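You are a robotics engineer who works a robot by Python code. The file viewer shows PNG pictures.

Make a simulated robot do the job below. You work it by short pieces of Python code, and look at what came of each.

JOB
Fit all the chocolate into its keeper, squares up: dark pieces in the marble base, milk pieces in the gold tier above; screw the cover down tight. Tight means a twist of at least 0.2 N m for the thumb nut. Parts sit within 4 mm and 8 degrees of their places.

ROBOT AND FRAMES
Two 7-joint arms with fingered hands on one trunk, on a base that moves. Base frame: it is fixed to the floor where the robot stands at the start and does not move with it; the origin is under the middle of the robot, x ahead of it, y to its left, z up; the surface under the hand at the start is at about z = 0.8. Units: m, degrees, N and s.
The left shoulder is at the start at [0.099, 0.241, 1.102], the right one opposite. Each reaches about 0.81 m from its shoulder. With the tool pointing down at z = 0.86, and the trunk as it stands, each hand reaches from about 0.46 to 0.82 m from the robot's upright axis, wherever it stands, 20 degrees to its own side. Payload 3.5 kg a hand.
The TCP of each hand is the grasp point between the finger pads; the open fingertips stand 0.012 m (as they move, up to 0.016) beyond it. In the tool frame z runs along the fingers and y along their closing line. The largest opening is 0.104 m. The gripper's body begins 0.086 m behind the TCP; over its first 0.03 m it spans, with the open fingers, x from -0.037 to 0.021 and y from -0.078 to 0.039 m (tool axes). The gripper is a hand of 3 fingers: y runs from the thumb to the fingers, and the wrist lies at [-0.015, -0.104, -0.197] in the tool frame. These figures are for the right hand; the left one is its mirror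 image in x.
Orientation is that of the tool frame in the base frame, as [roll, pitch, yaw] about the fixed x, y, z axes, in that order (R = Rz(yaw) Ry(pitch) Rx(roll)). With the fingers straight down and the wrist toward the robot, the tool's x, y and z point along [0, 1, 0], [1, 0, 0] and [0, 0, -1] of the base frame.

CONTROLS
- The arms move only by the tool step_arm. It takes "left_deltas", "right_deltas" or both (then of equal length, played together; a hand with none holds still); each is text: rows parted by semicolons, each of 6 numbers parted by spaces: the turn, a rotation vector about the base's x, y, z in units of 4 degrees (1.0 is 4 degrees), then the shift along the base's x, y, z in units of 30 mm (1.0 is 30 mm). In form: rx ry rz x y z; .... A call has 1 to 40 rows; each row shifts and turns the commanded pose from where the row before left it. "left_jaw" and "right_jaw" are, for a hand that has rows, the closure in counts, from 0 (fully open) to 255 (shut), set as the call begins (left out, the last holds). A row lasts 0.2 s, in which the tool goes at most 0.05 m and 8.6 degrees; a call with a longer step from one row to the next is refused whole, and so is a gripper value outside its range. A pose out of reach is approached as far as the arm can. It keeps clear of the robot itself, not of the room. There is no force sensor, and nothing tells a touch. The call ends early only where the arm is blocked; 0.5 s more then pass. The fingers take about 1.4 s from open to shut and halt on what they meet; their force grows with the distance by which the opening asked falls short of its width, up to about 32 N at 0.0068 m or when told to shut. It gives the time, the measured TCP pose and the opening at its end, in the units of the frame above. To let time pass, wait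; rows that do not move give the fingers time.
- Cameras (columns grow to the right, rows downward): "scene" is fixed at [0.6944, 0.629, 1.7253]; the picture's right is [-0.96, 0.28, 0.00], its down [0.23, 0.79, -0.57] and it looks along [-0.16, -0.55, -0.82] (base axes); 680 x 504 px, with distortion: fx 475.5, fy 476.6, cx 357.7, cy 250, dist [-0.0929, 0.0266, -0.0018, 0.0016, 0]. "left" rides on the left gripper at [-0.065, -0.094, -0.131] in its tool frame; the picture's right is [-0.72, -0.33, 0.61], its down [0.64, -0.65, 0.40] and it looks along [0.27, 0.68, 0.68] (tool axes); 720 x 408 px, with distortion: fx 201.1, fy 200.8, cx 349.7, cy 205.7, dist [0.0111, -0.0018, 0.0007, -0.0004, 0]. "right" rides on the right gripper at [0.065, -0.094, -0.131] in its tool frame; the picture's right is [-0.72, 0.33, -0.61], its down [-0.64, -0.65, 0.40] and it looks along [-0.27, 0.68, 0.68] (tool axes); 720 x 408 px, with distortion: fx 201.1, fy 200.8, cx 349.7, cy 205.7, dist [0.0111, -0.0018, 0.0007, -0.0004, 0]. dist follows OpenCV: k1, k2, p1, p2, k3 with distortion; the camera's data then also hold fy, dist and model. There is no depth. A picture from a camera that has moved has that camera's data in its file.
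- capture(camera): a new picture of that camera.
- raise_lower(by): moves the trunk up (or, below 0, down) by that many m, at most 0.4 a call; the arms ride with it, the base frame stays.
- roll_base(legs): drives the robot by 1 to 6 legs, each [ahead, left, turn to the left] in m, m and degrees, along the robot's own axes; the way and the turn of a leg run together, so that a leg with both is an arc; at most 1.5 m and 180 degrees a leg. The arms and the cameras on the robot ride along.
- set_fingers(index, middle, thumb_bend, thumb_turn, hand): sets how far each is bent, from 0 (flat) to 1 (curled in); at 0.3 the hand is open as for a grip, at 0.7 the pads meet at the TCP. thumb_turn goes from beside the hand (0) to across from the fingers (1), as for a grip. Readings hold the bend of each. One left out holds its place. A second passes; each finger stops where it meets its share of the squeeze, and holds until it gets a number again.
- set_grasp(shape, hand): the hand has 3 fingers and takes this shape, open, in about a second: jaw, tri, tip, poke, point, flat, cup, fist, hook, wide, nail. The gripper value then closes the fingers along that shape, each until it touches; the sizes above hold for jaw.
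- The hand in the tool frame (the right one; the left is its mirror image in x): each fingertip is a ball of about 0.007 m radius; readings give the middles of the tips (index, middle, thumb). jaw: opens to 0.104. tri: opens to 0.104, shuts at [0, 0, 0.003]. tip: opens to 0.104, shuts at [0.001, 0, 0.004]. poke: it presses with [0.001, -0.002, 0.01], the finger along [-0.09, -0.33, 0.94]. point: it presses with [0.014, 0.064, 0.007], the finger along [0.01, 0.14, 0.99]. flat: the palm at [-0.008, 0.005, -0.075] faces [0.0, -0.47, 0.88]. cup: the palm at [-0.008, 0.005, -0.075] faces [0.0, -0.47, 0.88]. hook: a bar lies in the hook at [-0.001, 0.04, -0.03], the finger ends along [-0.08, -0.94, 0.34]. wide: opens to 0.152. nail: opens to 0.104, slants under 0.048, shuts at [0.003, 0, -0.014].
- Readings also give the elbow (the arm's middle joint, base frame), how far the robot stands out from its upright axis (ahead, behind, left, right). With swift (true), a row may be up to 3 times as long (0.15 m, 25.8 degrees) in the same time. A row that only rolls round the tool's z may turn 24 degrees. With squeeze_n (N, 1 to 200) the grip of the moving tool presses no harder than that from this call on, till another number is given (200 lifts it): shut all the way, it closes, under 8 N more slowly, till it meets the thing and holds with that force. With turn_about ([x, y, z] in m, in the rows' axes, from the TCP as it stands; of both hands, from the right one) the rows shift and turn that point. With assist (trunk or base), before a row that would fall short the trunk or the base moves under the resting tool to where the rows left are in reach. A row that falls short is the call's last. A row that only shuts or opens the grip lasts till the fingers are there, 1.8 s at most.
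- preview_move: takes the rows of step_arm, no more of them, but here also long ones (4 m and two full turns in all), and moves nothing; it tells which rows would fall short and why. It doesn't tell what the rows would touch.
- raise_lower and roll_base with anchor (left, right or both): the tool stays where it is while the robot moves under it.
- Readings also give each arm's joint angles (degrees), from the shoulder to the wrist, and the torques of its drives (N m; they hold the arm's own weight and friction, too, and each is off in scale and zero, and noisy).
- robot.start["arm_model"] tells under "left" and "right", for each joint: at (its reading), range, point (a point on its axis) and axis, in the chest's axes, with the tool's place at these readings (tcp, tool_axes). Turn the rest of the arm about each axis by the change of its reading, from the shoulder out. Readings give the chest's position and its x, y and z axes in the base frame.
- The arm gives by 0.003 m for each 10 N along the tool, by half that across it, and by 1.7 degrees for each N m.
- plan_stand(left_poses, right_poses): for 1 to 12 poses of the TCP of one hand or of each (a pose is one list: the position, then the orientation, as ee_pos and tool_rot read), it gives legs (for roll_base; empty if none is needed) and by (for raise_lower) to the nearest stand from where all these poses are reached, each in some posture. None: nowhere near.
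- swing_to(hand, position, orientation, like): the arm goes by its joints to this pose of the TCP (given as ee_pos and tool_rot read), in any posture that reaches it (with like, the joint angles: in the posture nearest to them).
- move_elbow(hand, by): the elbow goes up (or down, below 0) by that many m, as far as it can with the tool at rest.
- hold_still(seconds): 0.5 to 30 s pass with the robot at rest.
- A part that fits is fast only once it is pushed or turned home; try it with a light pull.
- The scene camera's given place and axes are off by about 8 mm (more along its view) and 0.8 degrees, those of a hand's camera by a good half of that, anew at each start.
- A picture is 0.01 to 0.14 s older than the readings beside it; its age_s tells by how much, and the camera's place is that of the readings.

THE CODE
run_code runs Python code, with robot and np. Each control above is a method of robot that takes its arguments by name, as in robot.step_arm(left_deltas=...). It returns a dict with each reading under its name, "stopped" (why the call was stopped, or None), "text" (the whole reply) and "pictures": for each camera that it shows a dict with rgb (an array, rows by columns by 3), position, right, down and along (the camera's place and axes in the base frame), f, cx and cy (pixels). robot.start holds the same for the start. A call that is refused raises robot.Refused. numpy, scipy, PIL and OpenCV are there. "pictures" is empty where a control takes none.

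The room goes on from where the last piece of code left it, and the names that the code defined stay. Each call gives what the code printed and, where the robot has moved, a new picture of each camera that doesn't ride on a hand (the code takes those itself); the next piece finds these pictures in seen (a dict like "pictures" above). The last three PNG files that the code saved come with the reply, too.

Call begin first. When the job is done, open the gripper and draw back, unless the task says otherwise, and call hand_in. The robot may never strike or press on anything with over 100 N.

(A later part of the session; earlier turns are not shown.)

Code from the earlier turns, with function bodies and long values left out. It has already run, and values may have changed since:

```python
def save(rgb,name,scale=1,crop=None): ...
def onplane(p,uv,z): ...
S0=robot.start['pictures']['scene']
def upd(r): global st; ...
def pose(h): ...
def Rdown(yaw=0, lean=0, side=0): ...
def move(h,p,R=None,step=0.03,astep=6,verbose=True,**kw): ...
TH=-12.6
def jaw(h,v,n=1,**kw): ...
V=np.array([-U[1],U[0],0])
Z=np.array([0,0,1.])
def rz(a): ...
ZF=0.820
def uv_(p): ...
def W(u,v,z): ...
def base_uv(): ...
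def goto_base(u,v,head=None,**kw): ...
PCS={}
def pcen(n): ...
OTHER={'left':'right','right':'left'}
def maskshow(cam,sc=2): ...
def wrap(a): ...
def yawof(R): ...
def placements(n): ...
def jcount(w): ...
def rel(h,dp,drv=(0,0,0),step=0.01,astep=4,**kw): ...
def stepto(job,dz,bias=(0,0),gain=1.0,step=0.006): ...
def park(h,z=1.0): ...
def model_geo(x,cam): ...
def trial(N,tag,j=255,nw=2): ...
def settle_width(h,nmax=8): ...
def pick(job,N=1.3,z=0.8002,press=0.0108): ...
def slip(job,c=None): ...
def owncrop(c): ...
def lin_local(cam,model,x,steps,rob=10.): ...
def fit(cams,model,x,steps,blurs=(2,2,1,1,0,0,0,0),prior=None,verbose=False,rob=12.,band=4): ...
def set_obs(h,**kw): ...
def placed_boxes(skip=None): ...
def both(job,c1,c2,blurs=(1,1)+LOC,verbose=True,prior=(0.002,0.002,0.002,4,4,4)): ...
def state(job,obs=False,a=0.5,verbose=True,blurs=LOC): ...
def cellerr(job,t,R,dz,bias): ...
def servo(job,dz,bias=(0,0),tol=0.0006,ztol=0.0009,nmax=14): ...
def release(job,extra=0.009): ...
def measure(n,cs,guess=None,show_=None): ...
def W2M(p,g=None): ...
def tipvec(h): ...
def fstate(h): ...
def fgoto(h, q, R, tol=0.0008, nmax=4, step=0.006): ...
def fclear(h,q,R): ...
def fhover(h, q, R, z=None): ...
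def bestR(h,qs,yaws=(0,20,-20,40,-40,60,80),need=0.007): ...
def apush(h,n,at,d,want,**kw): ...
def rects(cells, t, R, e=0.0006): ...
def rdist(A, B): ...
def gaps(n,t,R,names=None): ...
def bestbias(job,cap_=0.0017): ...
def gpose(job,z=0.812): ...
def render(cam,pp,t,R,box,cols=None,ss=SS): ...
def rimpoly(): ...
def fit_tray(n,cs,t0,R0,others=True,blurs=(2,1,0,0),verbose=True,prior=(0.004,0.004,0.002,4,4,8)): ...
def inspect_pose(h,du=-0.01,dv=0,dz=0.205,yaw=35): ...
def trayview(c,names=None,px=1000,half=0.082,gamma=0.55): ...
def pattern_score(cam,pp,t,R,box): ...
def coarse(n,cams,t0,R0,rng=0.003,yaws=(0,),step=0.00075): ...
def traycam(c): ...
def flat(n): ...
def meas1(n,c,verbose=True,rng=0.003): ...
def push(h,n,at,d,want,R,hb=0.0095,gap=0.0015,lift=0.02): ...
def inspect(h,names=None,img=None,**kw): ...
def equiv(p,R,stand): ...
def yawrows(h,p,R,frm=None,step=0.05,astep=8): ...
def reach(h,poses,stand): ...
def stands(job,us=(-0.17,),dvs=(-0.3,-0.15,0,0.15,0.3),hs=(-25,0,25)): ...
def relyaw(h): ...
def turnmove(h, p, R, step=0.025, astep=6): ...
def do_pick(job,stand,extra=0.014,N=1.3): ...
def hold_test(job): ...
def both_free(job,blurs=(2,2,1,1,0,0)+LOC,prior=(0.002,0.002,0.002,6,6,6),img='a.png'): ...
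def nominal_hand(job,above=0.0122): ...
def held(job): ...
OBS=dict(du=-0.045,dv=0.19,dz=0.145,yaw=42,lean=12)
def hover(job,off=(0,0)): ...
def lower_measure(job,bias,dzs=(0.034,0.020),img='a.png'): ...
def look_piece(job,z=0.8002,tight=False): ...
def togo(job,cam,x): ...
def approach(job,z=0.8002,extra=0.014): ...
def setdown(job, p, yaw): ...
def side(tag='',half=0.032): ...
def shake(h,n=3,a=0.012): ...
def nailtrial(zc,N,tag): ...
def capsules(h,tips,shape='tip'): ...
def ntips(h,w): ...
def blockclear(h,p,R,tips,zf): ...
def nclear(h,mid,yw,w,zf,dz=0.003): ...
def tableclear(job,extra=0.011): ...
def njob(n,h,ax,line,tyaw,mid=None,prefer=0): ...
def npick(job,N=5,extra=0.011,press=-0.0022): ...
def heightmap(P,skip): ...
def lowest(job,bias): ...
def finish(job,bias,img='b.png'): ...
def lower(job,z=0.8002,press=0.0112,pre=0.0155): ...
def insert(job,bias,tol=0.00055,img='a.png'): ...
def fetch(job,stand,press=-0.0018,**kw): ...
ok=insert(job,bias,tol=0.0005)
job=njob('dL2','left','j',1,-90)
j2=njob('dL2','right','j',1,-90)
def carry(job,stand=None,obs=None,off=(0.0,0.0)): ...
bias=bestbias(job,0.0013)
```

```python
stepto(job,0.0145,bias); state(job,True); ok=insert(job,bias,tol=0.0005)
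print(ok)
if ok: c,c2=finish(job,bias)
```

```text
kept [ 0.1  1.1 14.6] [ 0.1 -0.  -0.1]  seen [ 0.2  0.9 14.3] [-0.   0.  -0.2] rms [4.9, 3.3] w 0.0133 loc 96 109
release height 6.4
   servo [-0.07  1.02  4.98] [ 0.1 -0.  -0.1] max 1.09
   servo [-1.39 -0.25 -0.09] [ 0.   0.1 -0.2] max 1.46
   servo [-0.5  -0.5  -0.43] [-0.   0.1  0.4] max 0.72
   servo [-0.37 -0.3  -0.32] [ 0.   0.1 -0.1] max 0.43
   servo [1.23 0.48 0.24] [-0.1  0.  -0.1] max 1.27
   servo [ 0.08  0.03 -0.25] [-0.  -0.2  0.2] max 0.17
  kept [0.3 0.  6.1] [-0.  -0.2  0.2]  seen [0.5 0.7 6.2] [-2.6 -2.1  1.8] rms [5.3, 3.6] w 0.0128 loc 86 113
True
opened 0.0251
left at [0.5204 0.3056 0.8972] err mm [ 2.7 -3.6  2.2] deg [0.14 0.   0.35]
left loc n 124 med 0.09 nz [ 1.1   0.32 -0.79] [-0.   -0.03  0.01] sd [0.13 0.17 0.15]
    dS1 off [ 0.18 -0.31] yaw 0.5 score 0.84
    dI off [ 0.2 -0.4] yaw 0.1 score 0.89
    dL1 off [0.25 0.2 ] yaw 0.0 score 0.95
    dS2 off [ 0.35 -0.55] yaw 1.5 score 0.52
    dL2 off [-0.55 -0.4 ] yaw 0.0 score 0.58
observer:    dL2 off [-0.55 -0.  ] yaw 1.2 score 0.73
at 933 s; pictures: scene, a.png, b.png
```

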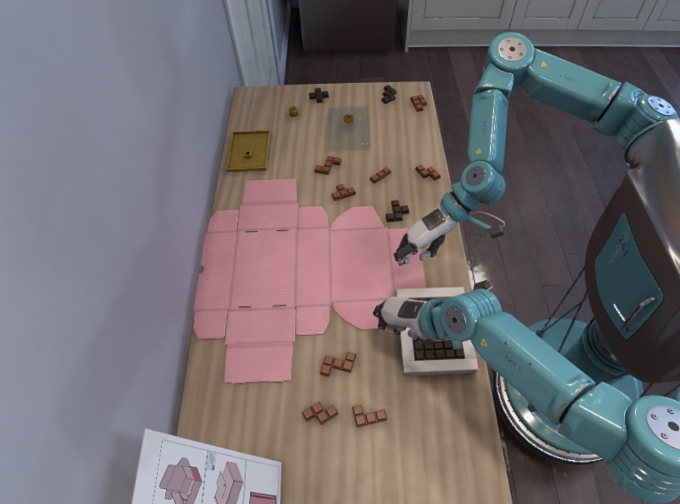

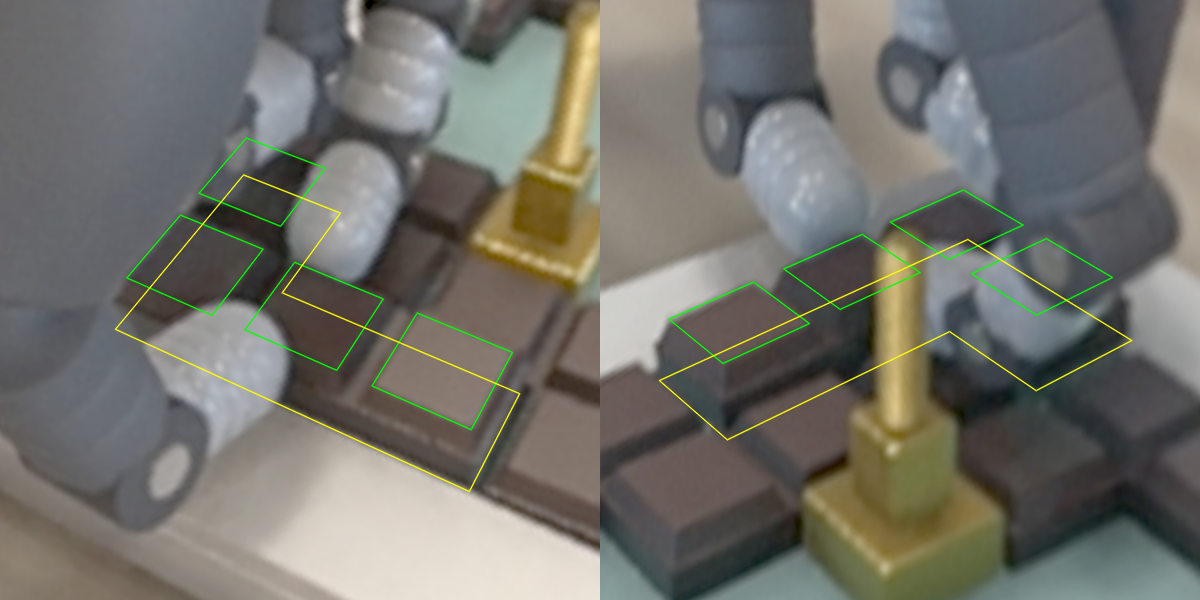

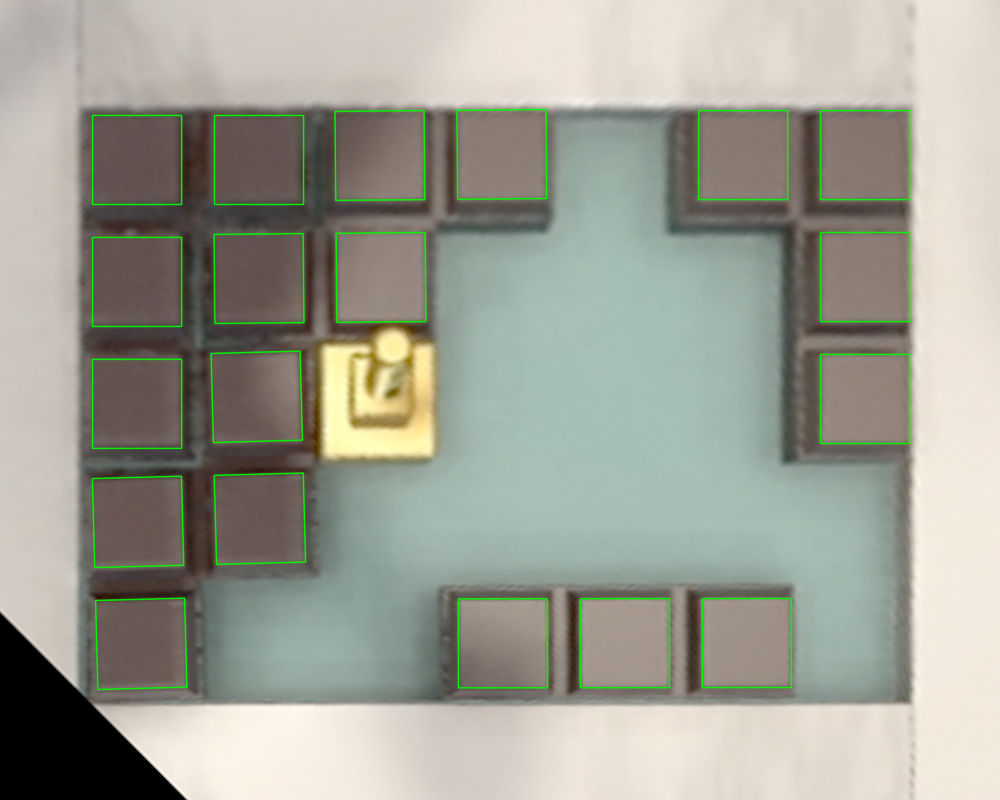

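```python
import inspect as _insp
import types
out=[]
for k,v in list(globals().items()):
    if isinstance(v,types.FunctionType) and v.__globals__ is globals():
        c=v.__code__
        args=list(c.co_varnames[:c.co_argcount]); d=v.__defaults__ or ()
        for i,x in enumerate(d):
            s=repr(x)
            if len(s)>30: s='...'
            args[len(args)-len(d)+i]+='='+s
        out.append(k+'('+','.join(args)+')')
print('; '.join(out))
print({k:(v if k not in('pics','infos','cs','c') and len(repr(v))<200 else '...') for k,v in job.items()})
print(njob.__code__.co_filename)
```

```text
save(rgb,name,scale=1,crop=None); camR(p); Kof(p); proj(p,P); ray(p,uv); onplane(p,uv,z); ortho(p,x0,x1,y0,y1,z,res=0.001,grid=0.05,name=None,gamma=1.0); upd(r); pose(h); Rdown(yaw=0,lean=0,side=0); eul(R); mkrows(dp,drv,step=0.03,astep=6,n=None); fmt(rows); rowsto(h,p,R=None,step=0.03,astep=6,frm=None); play(h,rows); move(h,p,R=None,step=0.03,astep=6,verbose=True); prev(h,p,R=None,step=0.05,astep=8); cap(h,tag=''); jaw(h,v,n=1); viewpose(h,target,yaw,lean,side,dist,ahead); trymove(h,p,R); sheet(ims,cols,name,scale=1); toolpose(c); mkcam(c,mount=None,noise=None); rz(a); rect_samples(a,b,n=14,m=0.06); marble_model(g); edge_search(img,cam,P,T,N,rng,sign=-1,thr=4,sig=2.0); chan(c); draw(cam,P,im=None,sc=1,col=(255, 0, 0)); bundle(g,cal,rngs,pernoise=True); CAM(c); vview(cam,target,half=0.03,px=400,up=(0, 0, 1),gamma=1.0); M2W(p,g=None); piece_polys(cells,geo=None); render(cam,pp,t,R,box,cols=None,ss=6); down(im,ss=6); getbox(cam,pp,t,R,m=6); lin_view(cam,model,x,steps,band=4,rob=12.0,blur=0); fit(cams,model,x,steps,blurs=(2, 2, 1, 1, 0, 0, 0, 0),prior=None,verbose=False,rob=12.0,band=4); show(infos,name,sc=5,cols=3,gamma=0.6); model_geo(x,cam); box_edges(cx,cy,hx,hy,z0,z1); wire(v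,E,col=(255, 0, 0)); uv_(p); W(u,v,z); base_uv(); goto_base(u,v,head=None); handmask(c); goodviews(P,ids,n=4,rad=0.04); seg_choc(rgb); ident(name,fam,cx,cy,ids); outline(cells,e=0.0006,z=0.0074); tops(cells); topview(cam,P,half=0.05,px=400,yaw=0,gamma=0.6); pcen(n); check_all(name); refit(n,x0,ids,cells=None,blurs=(2, 1, 0, 0, 0)); rot(cells,k); solve(names,hole=(0, 1)); prsol(sol); campose(h,campos,R); gridview(cam,h,plane='yz',half=0.08,px=800,off=0.0); capsules(h,tips,shape='tip'); capmask(cam,caps,p,R,margin=0.0012,m=None); bodymask(h); _cap(h,tag=''); addmask(c,cam,otherpose=None,margin=0.0012); occmask(cam,extra=()); boxpts(cx,cy,hx,hy,z0,z1); piece_boxes(cells,t,R); marble_pts(g,n=30); locate(c,extra=(),verbose=False,sigscale=1.5); maskshow(cam,sc=2); obs_pose(h,du=-0.05,dv=0.19,dz=0.15,yaw=40,lean=10,side=0); vispose(h); tips_for(h,w,shape='tip'); segdist(a,b,c,d); rodclear(h,p,R,tips); options(n); plan(pref,top=5); wrap(a); yawof(R); placements(n); mkjob(n,h,ax,line,tyaw,mid=None,prefer=0); jcount(w); rel(h,dp,drv=(0, 0, 0),step=0.01,astep=4); fit_table(n,cams,z=0.8002,blurs=(2, 1, 0, 0),zfree=True); look_piece(job,z=0.8002,tight=False); approach(job,z=0.8002,extra=0.014); descend(job,z=0.8002); rpy(v); fit_free(n,cams,t0,R0,blurs=(2, 1, 0, 0),prior=(0.004, 0.004, 0.003, 8, 8, 8)); grab(job,N=8,lift=0.03); inhand(job,blurs=(2, 1, 0, 0)); close(job,N=8,rows=1); both(job,c1,c2,blurs=...,verbose=True,prior=(0.002, 0.002, 0.002, 4, 4, 4)); wireview(cams,n,t,R,half=0.045,px=700,gamma=0.55); sethand(job,t,R,cam,a=1.0); goal(job,dz=0,bias=(0, 0)); perr(job,t,R,dz=0,bias=(0, 0)); toolgoal(job,dz,bias=(0, 0)); state(job,obs=False,a=0.5,verbose=True,blurs=...); stepto(job,dz,bias=(0, 0),gain=1.0,step=0.006); fit_tray(n,cs,t0,R0,others=True,blurs=(2, 1, 0, 0),verbose=True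,prior=(0.004, 0.004, 0.002, 4, 4, 8)); park(h,z=1.0); side(tag='',half=0.032); regrip(op=0.029,shape='tip',hb=0.0085); trial(N,tag,j=255,nw=2); settle_width(h,nmax=8); pick(job,N=1.3,z=0.8002,press=0.0108); slip(job,c=None); owncrop(c); lin_local(cam,model,x,steps,rob=10.0); set_obs(h); placed_boxes(skip=None); cellerr(job,t,R,dz,bias); servo(job,dz,bias=(0, 0),tol=0.0006,ztol=0.0009,nmax=14); release(job,extra=0.009); measure(n,cs,guess=None,show_=None); _caps(h,tips,shape='tip'); W2M(p,g=None); tipvec(h); fstate(h); fgoto(h,q,R,tol=0.0008,nmax=4,step=0.006); fclear(h,q,R); fhover(h,q,R,z=None); meas1(n,c,verbose=True,rng=0.003); push(h,n,at,d,want,R,hb=0.0095,gap=0.0015,lift=0.02); bestR(h,qs,yaws=(0, 20, -20, 40, -40, 60, 80),need=0.007); apush(h,n,at,d,want); rects(cells,t,R,e=0.0006); rdist(A,B); gaps(n,t,R,names=None); bestbias(job,cap_=0.0017); gpose(job,z=0.812); rimpoly(); inspect_pose(h,du=-0.01,dv=0,dz=0.205,yaw=35); inspect(h,names=None,img=None); trayview(c,names=None,px=1000,half=0.082,gamma=0.55); pattern_score(cam,pp,t,R,box); coarse(n,cams,t0,R0,rng=0.003,yaws=(0,),step=0.00075); traycam(c); flat(n); equiv(p,R,stand); yawrows(h,p,R,frm=None,step=0.05,astep=8); reach(h,poses,stand); stands(job,us=(-0.17,),dvs=(-0.3, -0.15, 0, 0.15, 0.3),hs=(-25, 0, 25)); relyaw(h); turnmove(h,p,R,step=0.025,astep=6); do_pick(job,stand,extra=0.014,N=1.3); hold_test(job); both_free(job,blurs=...,prior=(0.002, 0.002, 0.002, 6, 6, 6),img='a.png'); nominal_hand(job,above=0.0122); held(job); carry(job,stand=None,obs=None,off=(0.0, 0.0)); hover(job,off=(0, 0)); lower_measure(job,bias,dzs=(0.034, 0.02),img='a.png'); togo(job,cam,x); lower(job,z=0.8002,press=0.0112,pre=0.0155); setdown(job,p,yaw); shake(h,n=3,a=0.012); nailtrial(zc,N,tag); _caps2(h,tips,shape='tip'); ntips(h,w);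 blockclear(h,p,R,tips,zf); nclear(h,mid,yw,w,zf,dz=0.003); tableclear(job,extra=0.011); njob(n,h,ax,line,tyaw,mid=None,prefer=0); npick(job,N=5,extra=0.011,press=-0.0022); heightmap(P,skip); lowest(job,bias); insert(job,bias,tol=0.00055,img='a.png'); finish(job,bias,img='b.png'); fetch(job,stand,press=-0.0018)
{'n': 'dL2', 'h': 'left', 'k': 2, 'd': (2, 3), 'gl': array([0.016, 0.   , 0.   ]), 'gy': -270, 'pickyaw': np.float64(31.41061865953739), 'w': 0.018000000000000002, 'tyaw': -90, 'shape': 'nail', 'tipoff': (-0.0027, 0), 'mid': array([1.2, 3. ]), 'info': '...', 'cam': '...', 'above': -0.0018, 'th': array([ 0.0133, -0.0001, -0.0016]), 'Rh': array([[-0.9982, -0.0068, -0.0602],
       [-0.0088,  0.9994,  0.0342],
       [ 0.0599,  0.0347, -0.9976]]), 'c0': '...', 'c1': '...', 'c2': '...', 'cams': '...', 'infos': '...', 'seen': (array([0.4856, 0.3357, 0.8265]), array([[-0.9763, -0.2148, -0.0254],
       [ 0.2132, -0.9756,  0.0532],
       [-0.0362,  0.0465,  0.9983]]))}
code68
at 933 s; pictures: none, as the robot has not moved
```

```python
park('left'); park('right')
for n in ['dF','dX','dW']: print(n,np.round(uv_(pcen(n)),3),PCS[n]['x'],PCS[n]['cells'])
jF=njob('dF','right','i',-2,0)
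jF['gy']+=180; jF['pickyaw']=wrap(jF['pickyaw']+180); print(jF['pickyaw'],tableclear(jF))
p,R=gpose(jF,0.80); v0=uv_(p)[1]
for u in(-0.17,-0.12):
  for dv in (0.0,0.15,0.25,0.35):
    print(u,dv,[(y,reach('right',[(p+0.1*Z,R),(p,R),(p,Rdown(TH+y/2)),(p,Rdown(TH+y))],(u,v0+dv,0))[0]) for y in (95,110,125,-55,-70,-85)])
```

```text
left at [0.5161 0.3061 0.9382] err mm [-4.3  0.5 -1.8] deg [ 0.07 -0.21 -0.2 ]
dF [0.402 0.05 ] [  0.4022  -0.0432 350.6497] [(0, 1), (1, 1), (0, 0), (-1, 0), (0, -1)]
dX [ 0.588 -0.414] [ 0.4833 -0.5324 83.1233] [(0, 0), (1, 0), (-1, 0), (0, 1), (0, -1)]
dW [ 0.376 -0.404] [  0.2956  -0.4531 199.8534] [(0, 0), (1, 0), (1, 1), (2, 1), (2, 2)]
dF right pickyaw -177 at [0.392 0.049] near {} rod 48
3.2497013857375805 {}
-0.17 0.0 [(95, True), (110, True), (125, True), (-55, True), (-70, True), (-85, True)]
-0.17 0.15 [(95, True), (110, True), (125, True), (-55, True), (-70, True), (-85, True)]
-0.17 0.25 [(95, True), (110, True), (125, True), (-55, True), (-70, True), (-85, True)]
-0.17 0.35 [(95, True), (110, True), (125, True), (-55, True), (-70, True), (-85, True)]
-0.12 0.0 [(95, True), (110, True), (125, True), (-55, True), (-70, True), (-85, True)]
-0.12 0.15 [(95, True), (110, True), (125, True), (-55, True), (-70, True), (-85, True)]
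-0.12 0.25 [(95, True), (110, True), (125, True), (-55, True), (-70, True), (-85, True)]
-0.12 0.35 [(95, True), (110, True), (125, True), (-55, True), (-70, True), (-85, True)]
at 939 s; pictures: scene
```

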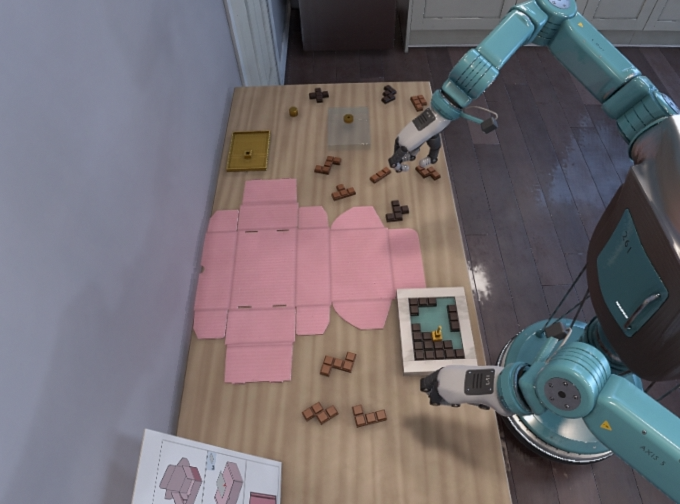

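```python
def setdown(job,p,yaw,zs=0.8002):
    h=job['h']; p0,R0=pose(h); R=Rdown(yaw)
    n=max(1,int(abs(wrap(yaw-yawof(R0)))//60)+1); y0=yawof(R0)
    turnmove(h,[p[0],p[1],p0[2]],R,step=0.008,astep=5); held(job)
    z=zs-(R@job['th'])[2]
    move(h,[p[0],p[1],z+0.0003],R,step=0.003,verbose=True); jaw(h,jcount(job['w']+0.011)); upd(robot.hold_still(seconds=0.5))
    p1,R1=pose(h); t=p1+R1@job['th']; Rp=R1@job['Rh']; PCS[job['n']]['x']=np.r_[t[:2],np.degrees(np.arctan2(Rp[1,0],Rp[0,0]))]
    rel(h,[0,0,0.008],step=0.004); rel(h,[0,0,0.052],step=0.012)
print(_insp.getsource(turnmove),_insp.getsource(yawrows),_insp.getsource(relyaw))
job=jF; fetch(job,(-0.17,0.25,0))
```

```text
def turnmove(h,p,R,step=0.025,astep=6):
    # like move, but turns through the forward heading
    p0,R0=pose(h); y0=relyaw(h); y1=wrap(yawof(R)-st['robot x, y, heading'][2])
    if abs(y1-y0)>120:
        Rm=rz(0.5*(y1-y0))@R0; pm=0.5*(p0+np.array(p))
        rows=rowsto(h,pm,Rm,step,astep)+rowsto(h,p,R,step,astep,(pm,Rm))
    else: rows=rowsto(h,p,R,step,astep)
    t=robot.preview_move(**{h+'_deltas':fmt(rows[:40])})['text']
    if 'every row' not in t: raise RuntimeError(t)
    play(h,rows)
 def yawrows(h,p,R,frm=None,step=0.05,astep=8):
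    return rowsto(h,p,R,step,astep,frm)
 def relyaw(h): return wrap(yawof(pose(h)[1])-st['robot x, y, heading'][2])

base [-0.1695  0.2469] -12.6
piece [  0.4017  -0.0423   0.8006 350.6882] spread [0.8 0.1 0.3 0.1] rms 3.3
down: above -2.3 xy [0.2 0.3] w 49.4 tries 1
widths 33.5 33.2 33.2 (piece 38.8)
at 957 s; pictures: scene, hold.png
```

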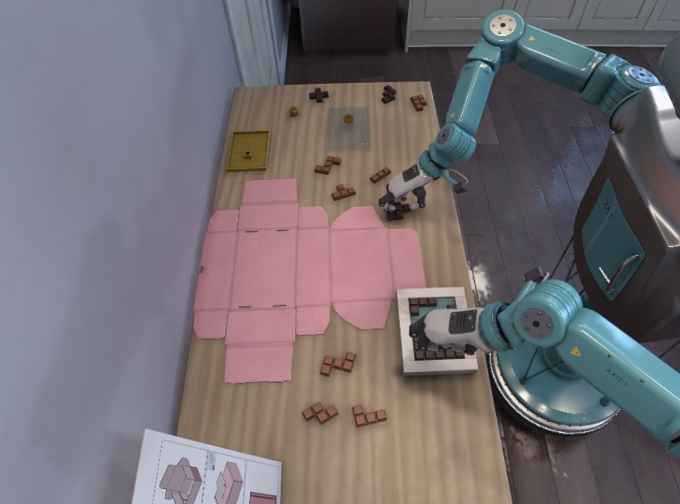

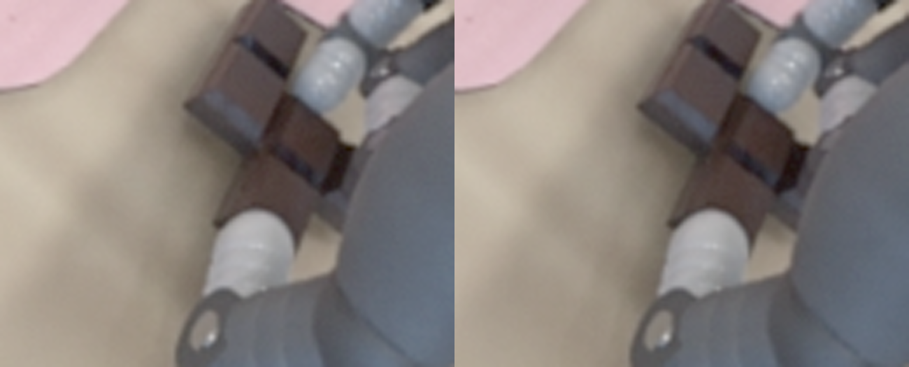

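```python
p,R=pose('right')
setdown(job,p-0.008*V,TH+110)
job=njob('dF','right','i',-2,0); print(PCS['dF']['x'])
turnmove('right',pose('right')[0]+0.02*Z,Rdown(TH+20))
npick(job,press=-0.0018)
```

```text
right at [ 0.3889 -0.0477  0.7985] err mm [-0.6 -0.5  0.2] deg [-0.43  0.25 -0.4 ]
dF right pickyaw -70 at [0.388 0.037] near {} rod 48
[ 0.3892 -0.0381 97.0829]
piece [ 0.3904 -0.0384  0.8004 97.6609] spread [0.5 1.1 0.2 0.2] rms 3.8
down: above -2.4 xy [ 0.1 -0.3] w 49.0 tries 3
widths 33.4 33.1 33.1 (piece 38.8)
at 991 s; pictures: scene, hold.png
```

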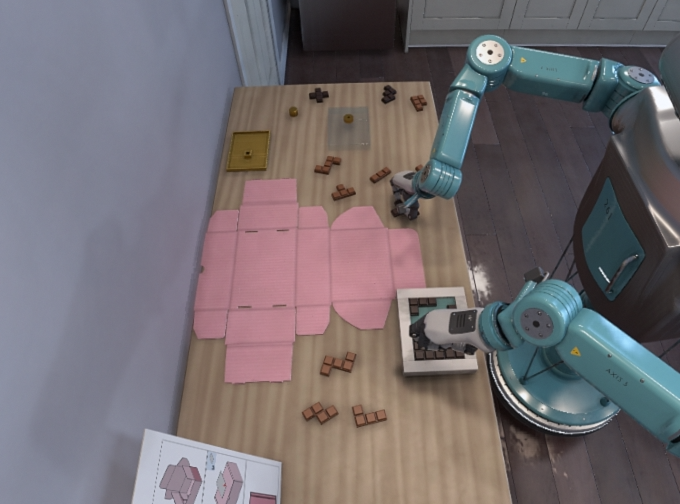

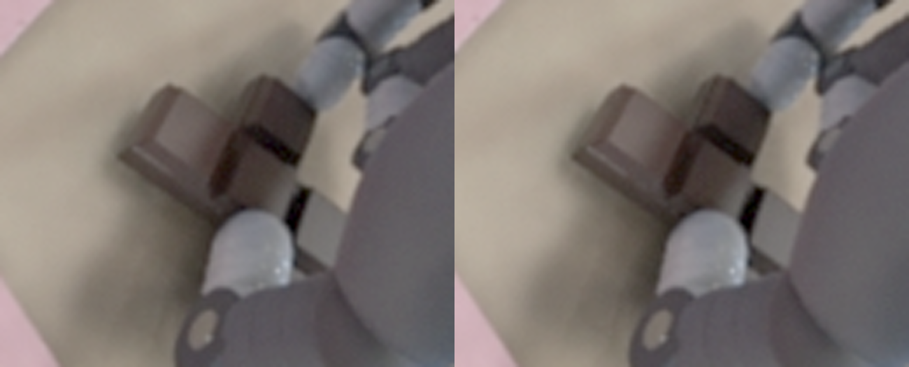

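```python
bias=bestbias(job,0.0013)
carry(job,obs=dict(du=-0.05,dv=0.19,dz=0.145,yaw=42,lean=12))
lower_measure(job,bias)
```

```text
bias [0. 0.] {'wall': np.float64(1.0), 'dI': np.float64(0.8), 'dL1': np.float64(1.0)}
base [-0.1732  0.419 ] -12.2
  kept [ 0.9 -0.5 32.6] [-0.1 -0.1  0. ]  seen [-0.7 -1.9 32.2] [-3.2 -0.7  1.8] rms [3.7, 4.0] w 0.0333 loc 98 107
  kept [-0.3  0.6 20.8] [ 0.2 -0.1 -0. ]  seen [-0.4  0.6 20.9] [0.1 0.3 0.4] rms [3.0, 3.8] w 0.0333 loc 97 96
at 1005 s; pictures: scene, a.png
```

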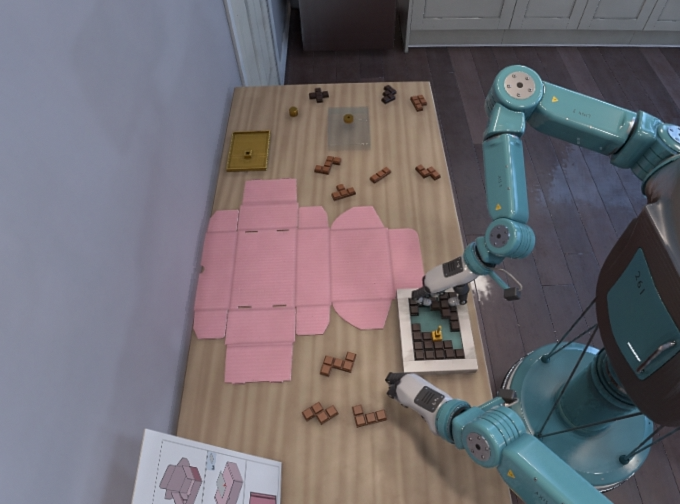

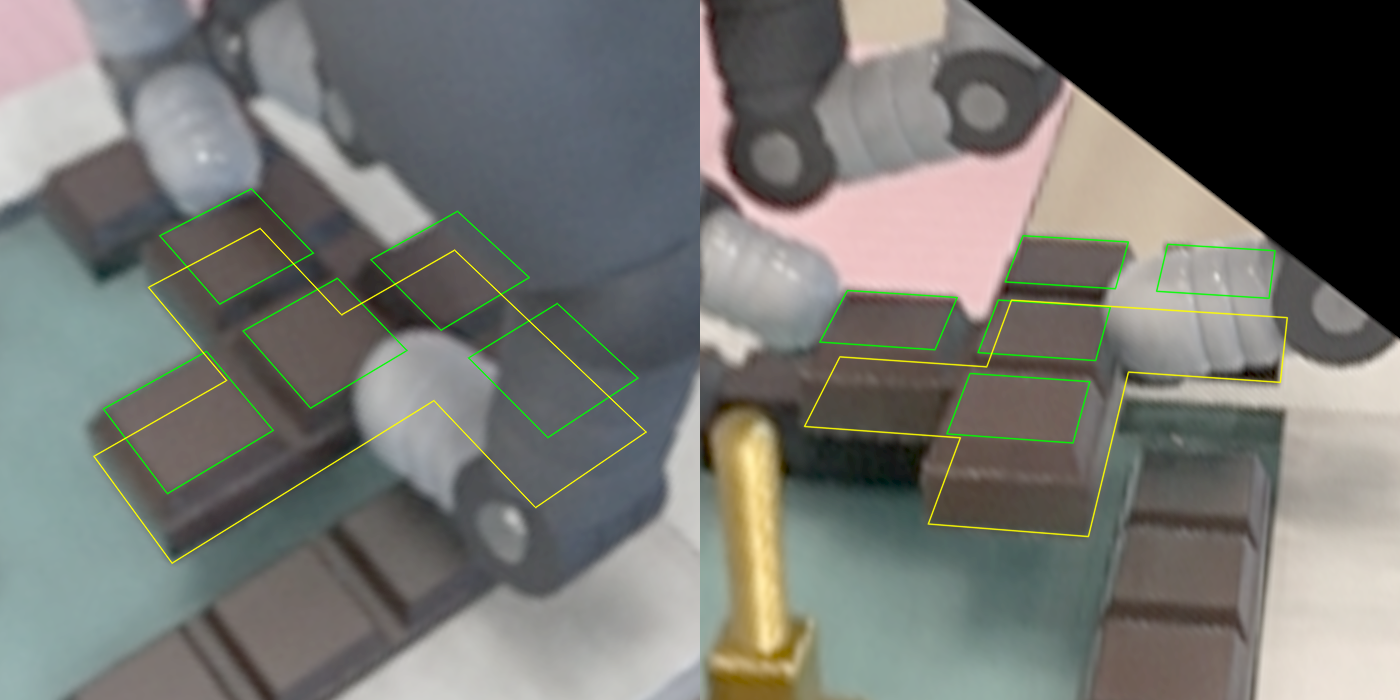

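```python
stepto(job,0.0145,bias); state(job,True); ok=insert(job,bias,tol=0.0005)
print(ok)
if ok: c,c2=finish(job,bias)
```

```text
kept [ 0.8 -0.5 13.9] [0.1 0.2 0.2]  seen [ 0.9 -0.5 13.9] [ 0.1 -0.   0.5] rms [2.6, 3.6] w 0.0333 loc 97 91
release height 8.6
   servo [ 0.86 -0.49  3.79] [0.1 0.1 0.3] max 1.01
   servo [0.49 0.62 0.35] [-0.3 -0.3  0.1] max 0.65
   servo [ 0.58 -0.61  0.23] [-0.3 -0.2  0. ] max 0.62
   servo [-1.14  0.89  0.15] [0.2 0.2 0. ] max 1.16
   servo [-0.25 -0.12 -0.  ] [0.3 0.3 0.1] max 0.29
   servo [ 0.08 -0.26  0.5 ] [-0.3 -0.2 -0.4] max 0.49
  kept [ 0.1 -0.3  9.1] [-0.3 -0.2 -0.4]  seen [ 0.1 -0.3  9. ] [-0.4 -0.3 -0.5] rms [2.6, 3.6] w 0.0333 loc 97 90
True
opened 0.0431
right loc n 112 med 0.08 nz [-0.03 -0.34  0.44] [0.04 0.01 0.15] sd [0.14 0.16 0.16]
    dS1 off [ 0.08 -0.41] yaw 0.5 score 0.94
    dI off [ 0.2 -0.4] yaw 0.4 score 0.95
    dL1 off [0.05 0.  ] yaw 0.6 score 0.93
    dS2 off [ 0.05 -0.55] yaw 1.5 score 0.93
    dL2 off [-0.25 -0.  ] yaw 0.6 score 0.95
    dF off [0.95 0.45] yaw 0.3 score 0.93
observer:    dF off [1.05 0.65] yaw 1.5 score 0.62
at 1015 s; pictures: scene, a.png, b.png
```

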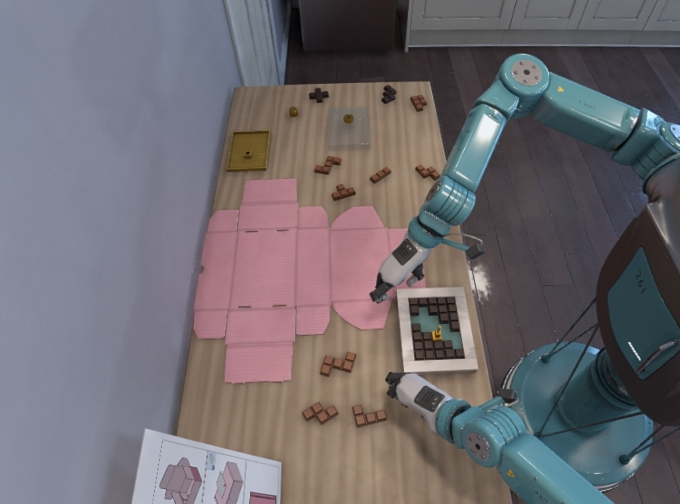

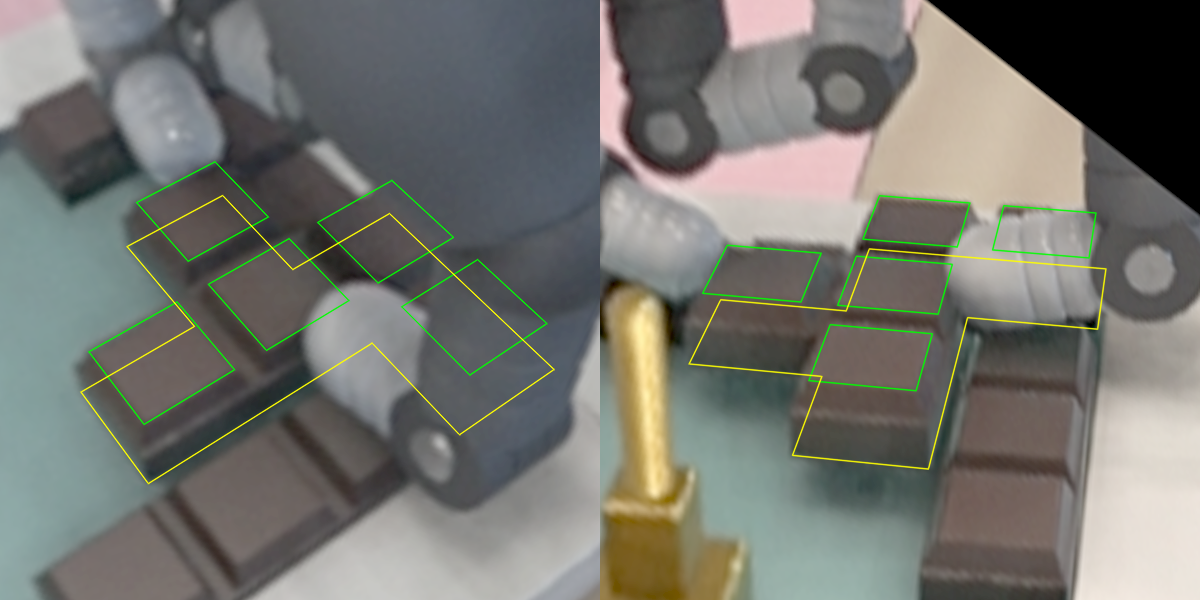

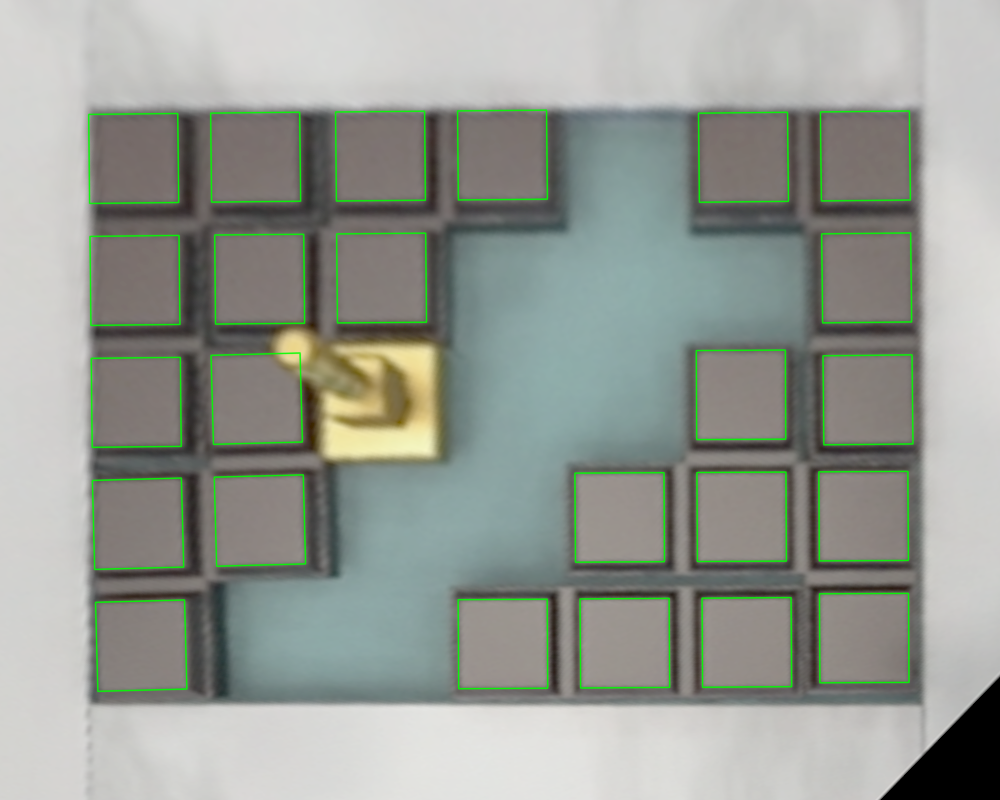

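```python
h='right'; upd(robot.set_grasp(shape='poke',hand=h))
apush(h,'dF',(0.5,-2),(-1,0),0.0002)
apush(h,'dF',(-1,-0.5),(0,-1),0.0002)
c=inspect(h,img='b.png')
```

```text
push dF travel 1.1 finger short by -0.62 z 10.8 rod 34
  push dF travel 0.6 finger short by 0.22 z 9.3 rod 11
right at [0.4058 0.2908 0.8925] err mm [-1.5  3.  -0.5] deg [-0.06 -0.08  0.2 ]
right loc n 116 med 0.07 nz [ 0.15 -0.09 -0.1 ] [0.04 0.01 0.1 ] sd [0.14 0.15 0.15]
    dS1 off [ 0.08 -0.41] yaw 0.5 score 0.94
    dI off [-0.1 -0.5] yaw 0.4 score 0.94
    dL1 off [ 0.15 -0.1 ] yaw 0.6 score 0.93
    dS2 off [ 0.05 -0.65] yaw 1.5 score 0.92
    dL2 off [-0.25 -0.1 ] yaw 0.6 score 0.95
    dF off [-0.7  -0.53] yaw 0.0 score 0.91
at 1038 s; pictures: scene, b.png
```

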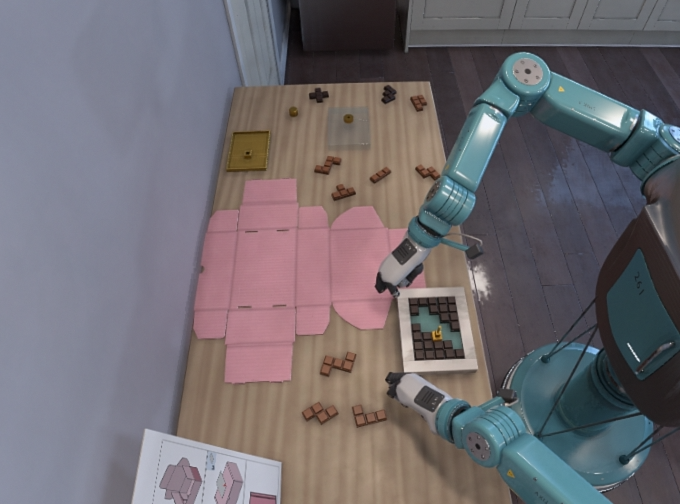

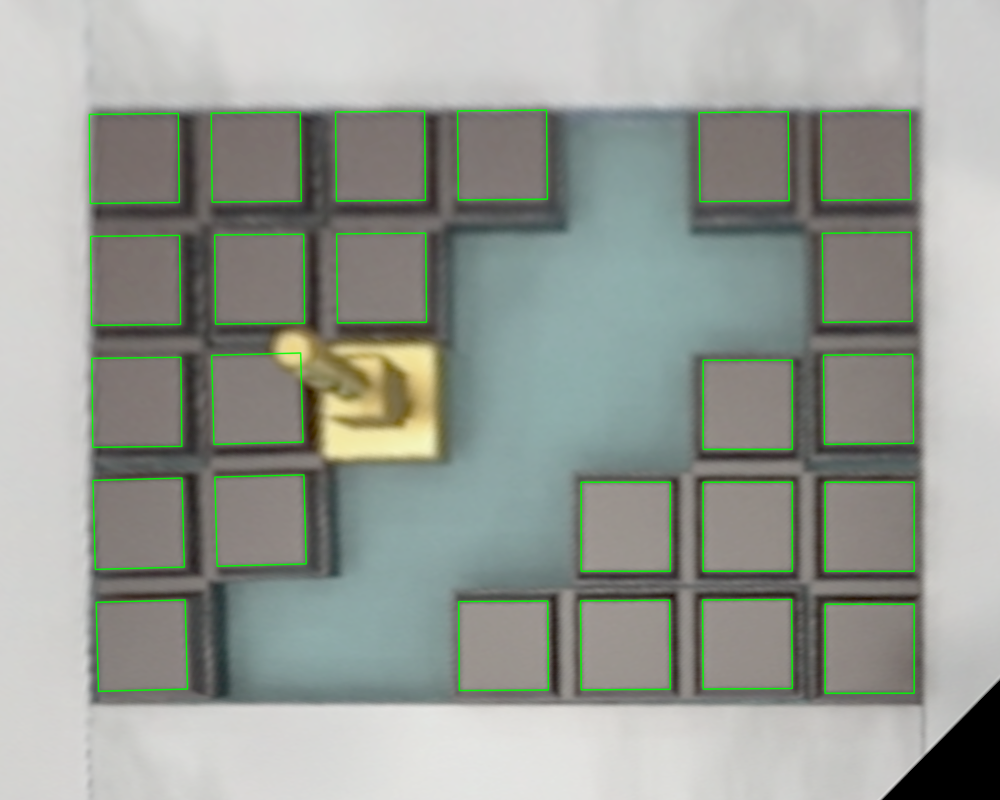

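```python
def djob(n,h,mid,tyaw,w,prefer):
    best=None; mid=np.array(mid,float)
    for k,di,dj in placements(n):
        gl=rz(-90*k)@np.r_[(mid-[di,dj])*0.02,0]; gy=tyaw-90*k; py=wrap(PCS[n]['x'][2]+gy-TH)
        if best is None or abs(py-prefer)<abs(best['pickyaw']-prefer): best=dict(n=n,h=h,k=k,d=(di,dj),gl=gl,gy=gy,pickyaw=py,w=w,tyaw=tyaw)
    j=best; j['shape']='nail'; j['tipoff']=(0.0027*(1 if h=='right' else -1),0); j['mid']=mid
    print(n,h,'pickyaw %.0f'%j['pickyaw'],'at',np.round(uv_(gpose(j)[0]),3),'near',tableclear(j),'rod %.0f'%(1e3*nclear(h,j['mid'],tyaw,j['w'],ZF if n[0]=='d' else 0.834)))
    return j
job=djob('dX','right',(1,-1),45,0.031,45)
stands(job,us=(-0.10,),dvs=(0,0.1,0.2),hs=(0,))
fetch(job,(-0.10,-0.30,0))
```

```text
dX right pickyaw 51 at [ 0.588 -0.414] near {} rod 23
dX right pickyaw 51 [ 0.5878 -0.4141]
  u -0.1 head 0 [(0, 'ok'), (0.1, 'ok'), (0.2, 'ok')]
left at [0.5247 0.5599 0.9967] err mm [ 3.2  0.8 -3.3] deg [ 0.23  0.22 -0.1 ]
base [-0.1128 -0.298 ] -14.6
piece [ 0.4826 -0.5328  0.8001 82.5708] spread [0.9 1.1 0.3 0.2] rms 3.2
down: above -1.4 xy [-0.5 -0.2] w 41.6 tries 1
widths 29.0 29.1 28.9 (piece 31.8)
at 1067 s; pictures: scene, hold.png
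```

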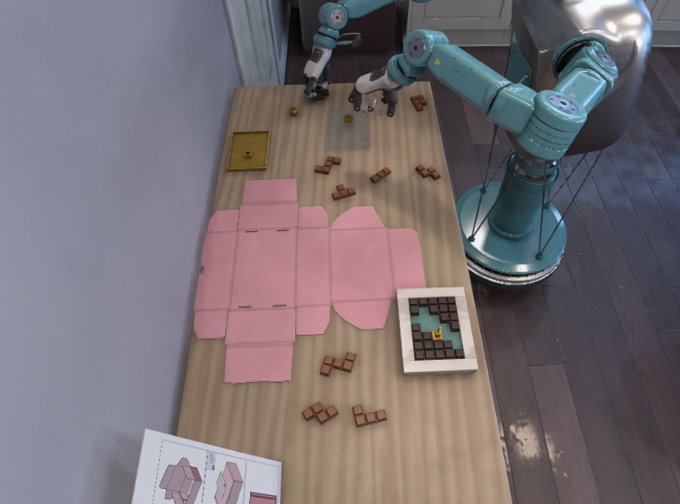

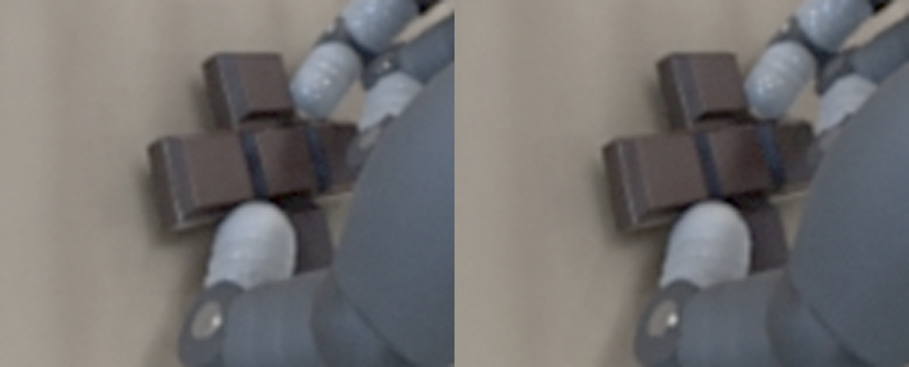

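```python
bias=bestbias(job,0.0013)
carry(job,obs=dict(du=-0.055,dv=0.19,dz=0.145,yaw=40,lean=12))
lower_measure(job,bias)
```

```text
bias [ 0.  -0.2] {'wall': np.float64(1.0), 'post': np.float64(1.8), 'dS1': np.float64(0.8), 'dL1': np.float64(0.8), 'dF': np.float64(1.5)}
base [-0.1864  0.4146] -12.0
  kept [-1.3 -1.3 34. ] [-0.1  0.2 -0. ]  seen [-1.3 -1.7 34.1] [ 0.3 -0.6 -1.1] rms [4.4, 4.6] w 0.0289 loc 103 96
  kept [ 0.8  1.  20.3] [ 0.3 -0.1 -0.1]  seen [ 0.6  0.9 20.4] [ 0.2 -0.1 -0.2] rms [4.4, 4.2] w 0.0289 loc 103 88
at 1082 s; pictures: scene, a.png
```

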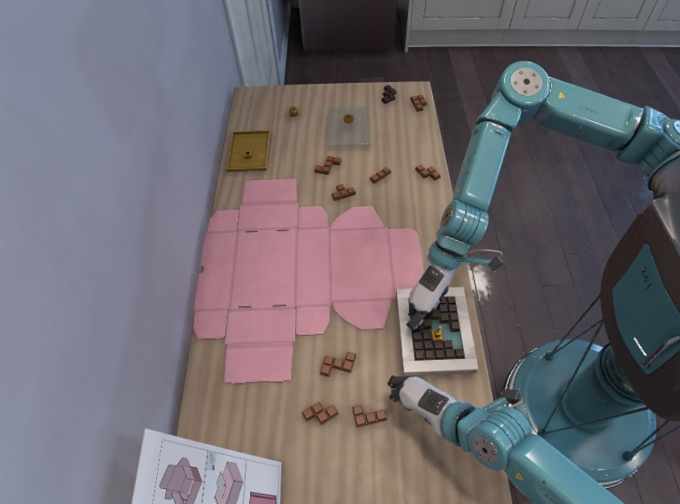

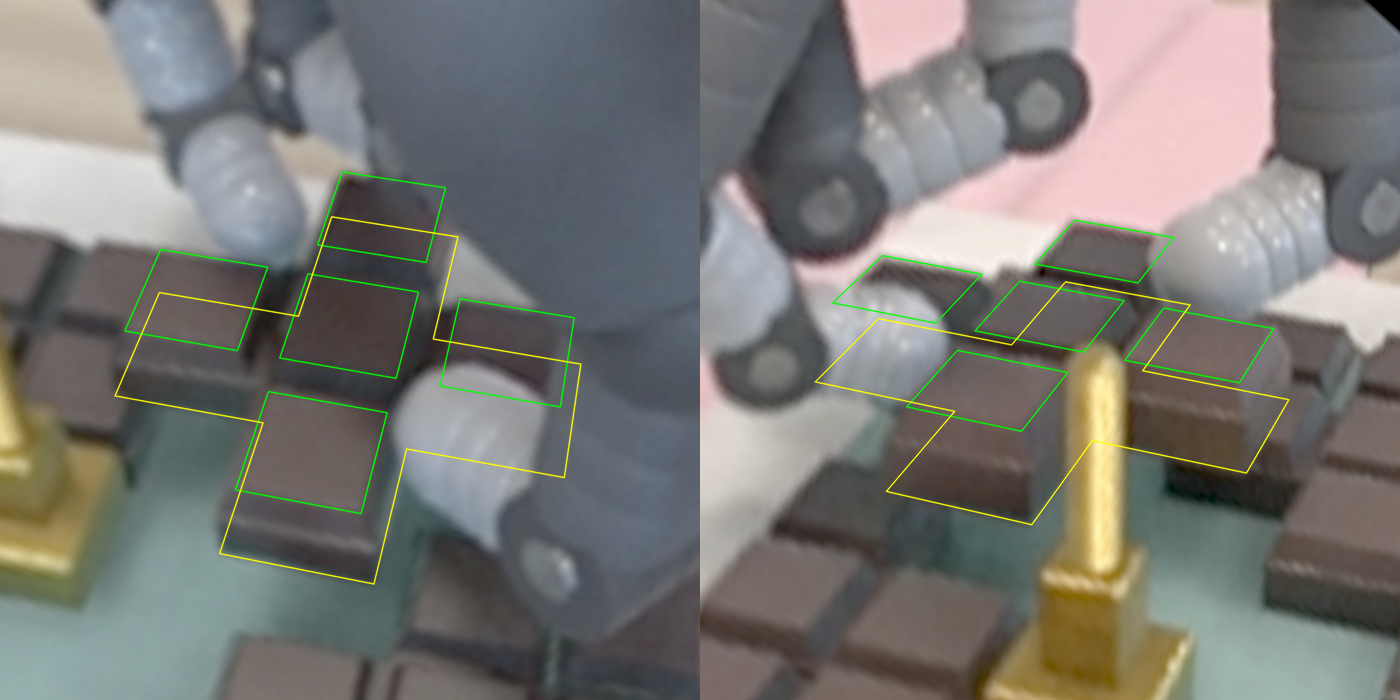

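```python
bias=(-0.00025,-0.0004)
stepto(job,0.0145,bias); state(job,True); ok=insert(job,bias,tol=0.00045)
print(ok)
if ok: c,c2=finish(job,bias)
```

```text
kept [-0.7 -0.4 14.7] [ 0.2 -0.1 -0.2]  seen [-0.6 -0.4 14.5] [ 0.2 -0.2 -0.3] rms [3.9, 3.9] w 0.0289 loc 103 87
release height 7.8
   servo [-0.39 -0.03  5.1 ] [ 0.2 -0.1 -0.2] max 0.51
   servo [-0.73 -0.08  0.15] [-0.3 -0.1  0.3] max 0.88
   servo [ 0.19 -0.31  0.06] [-0.3 -0.1  0.2] max 0.44
   servo [0.21 0.88 0.12] [ 0.2 -0.  -0.2] max 1.00
   servo [ 0.24 -0.21 -0.11] [ 0.2 -0.1 -0.2] max 0.37
  kept [-0.  -0.6  7.7] [ 0.2 -0.1 -0.2]  seen [ 0.3 -0.7  8. ] [-1.6  1.2 -1.7] rms [3.6, 3.7] w 0.0282 loc 101 88
True
opened 0.0382
right at [0.499  0.222  0.8979] err mm [ 1.1 -0.9  2.9] deg [-0.    0.    0.35]
right loc n 108 med 0.08 nz [ 0.07 -0.5   0.04] [0.04 0.02 0.11] sd [0.14 0.17 0.16]
    dS1 off [ 0.18 -0.41] yaw 0.5 score 0.96
    dI off [-0.1 -0.4] yaw 0.4 score 0.94
    dL1 off [ 0.15 -0.3 ] yaw -0.0 score 0.94
    dS2 off [ 0.05 -0.65] yaw 1.5 score 0.93
    dL2 off [-0.25 -0.  ] yaw 0.6 score 0.95
    dF off [-0.7  -0.53] yaw 0.0 score 0.92
    dX off [-0.15 -0.75] yaw 0.6 score 0.96
observer:    dX off [-0.45 -0.85] yaw -0.6 score 0.83
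at 1091 s; pictures: scene, a.png, b.png
```

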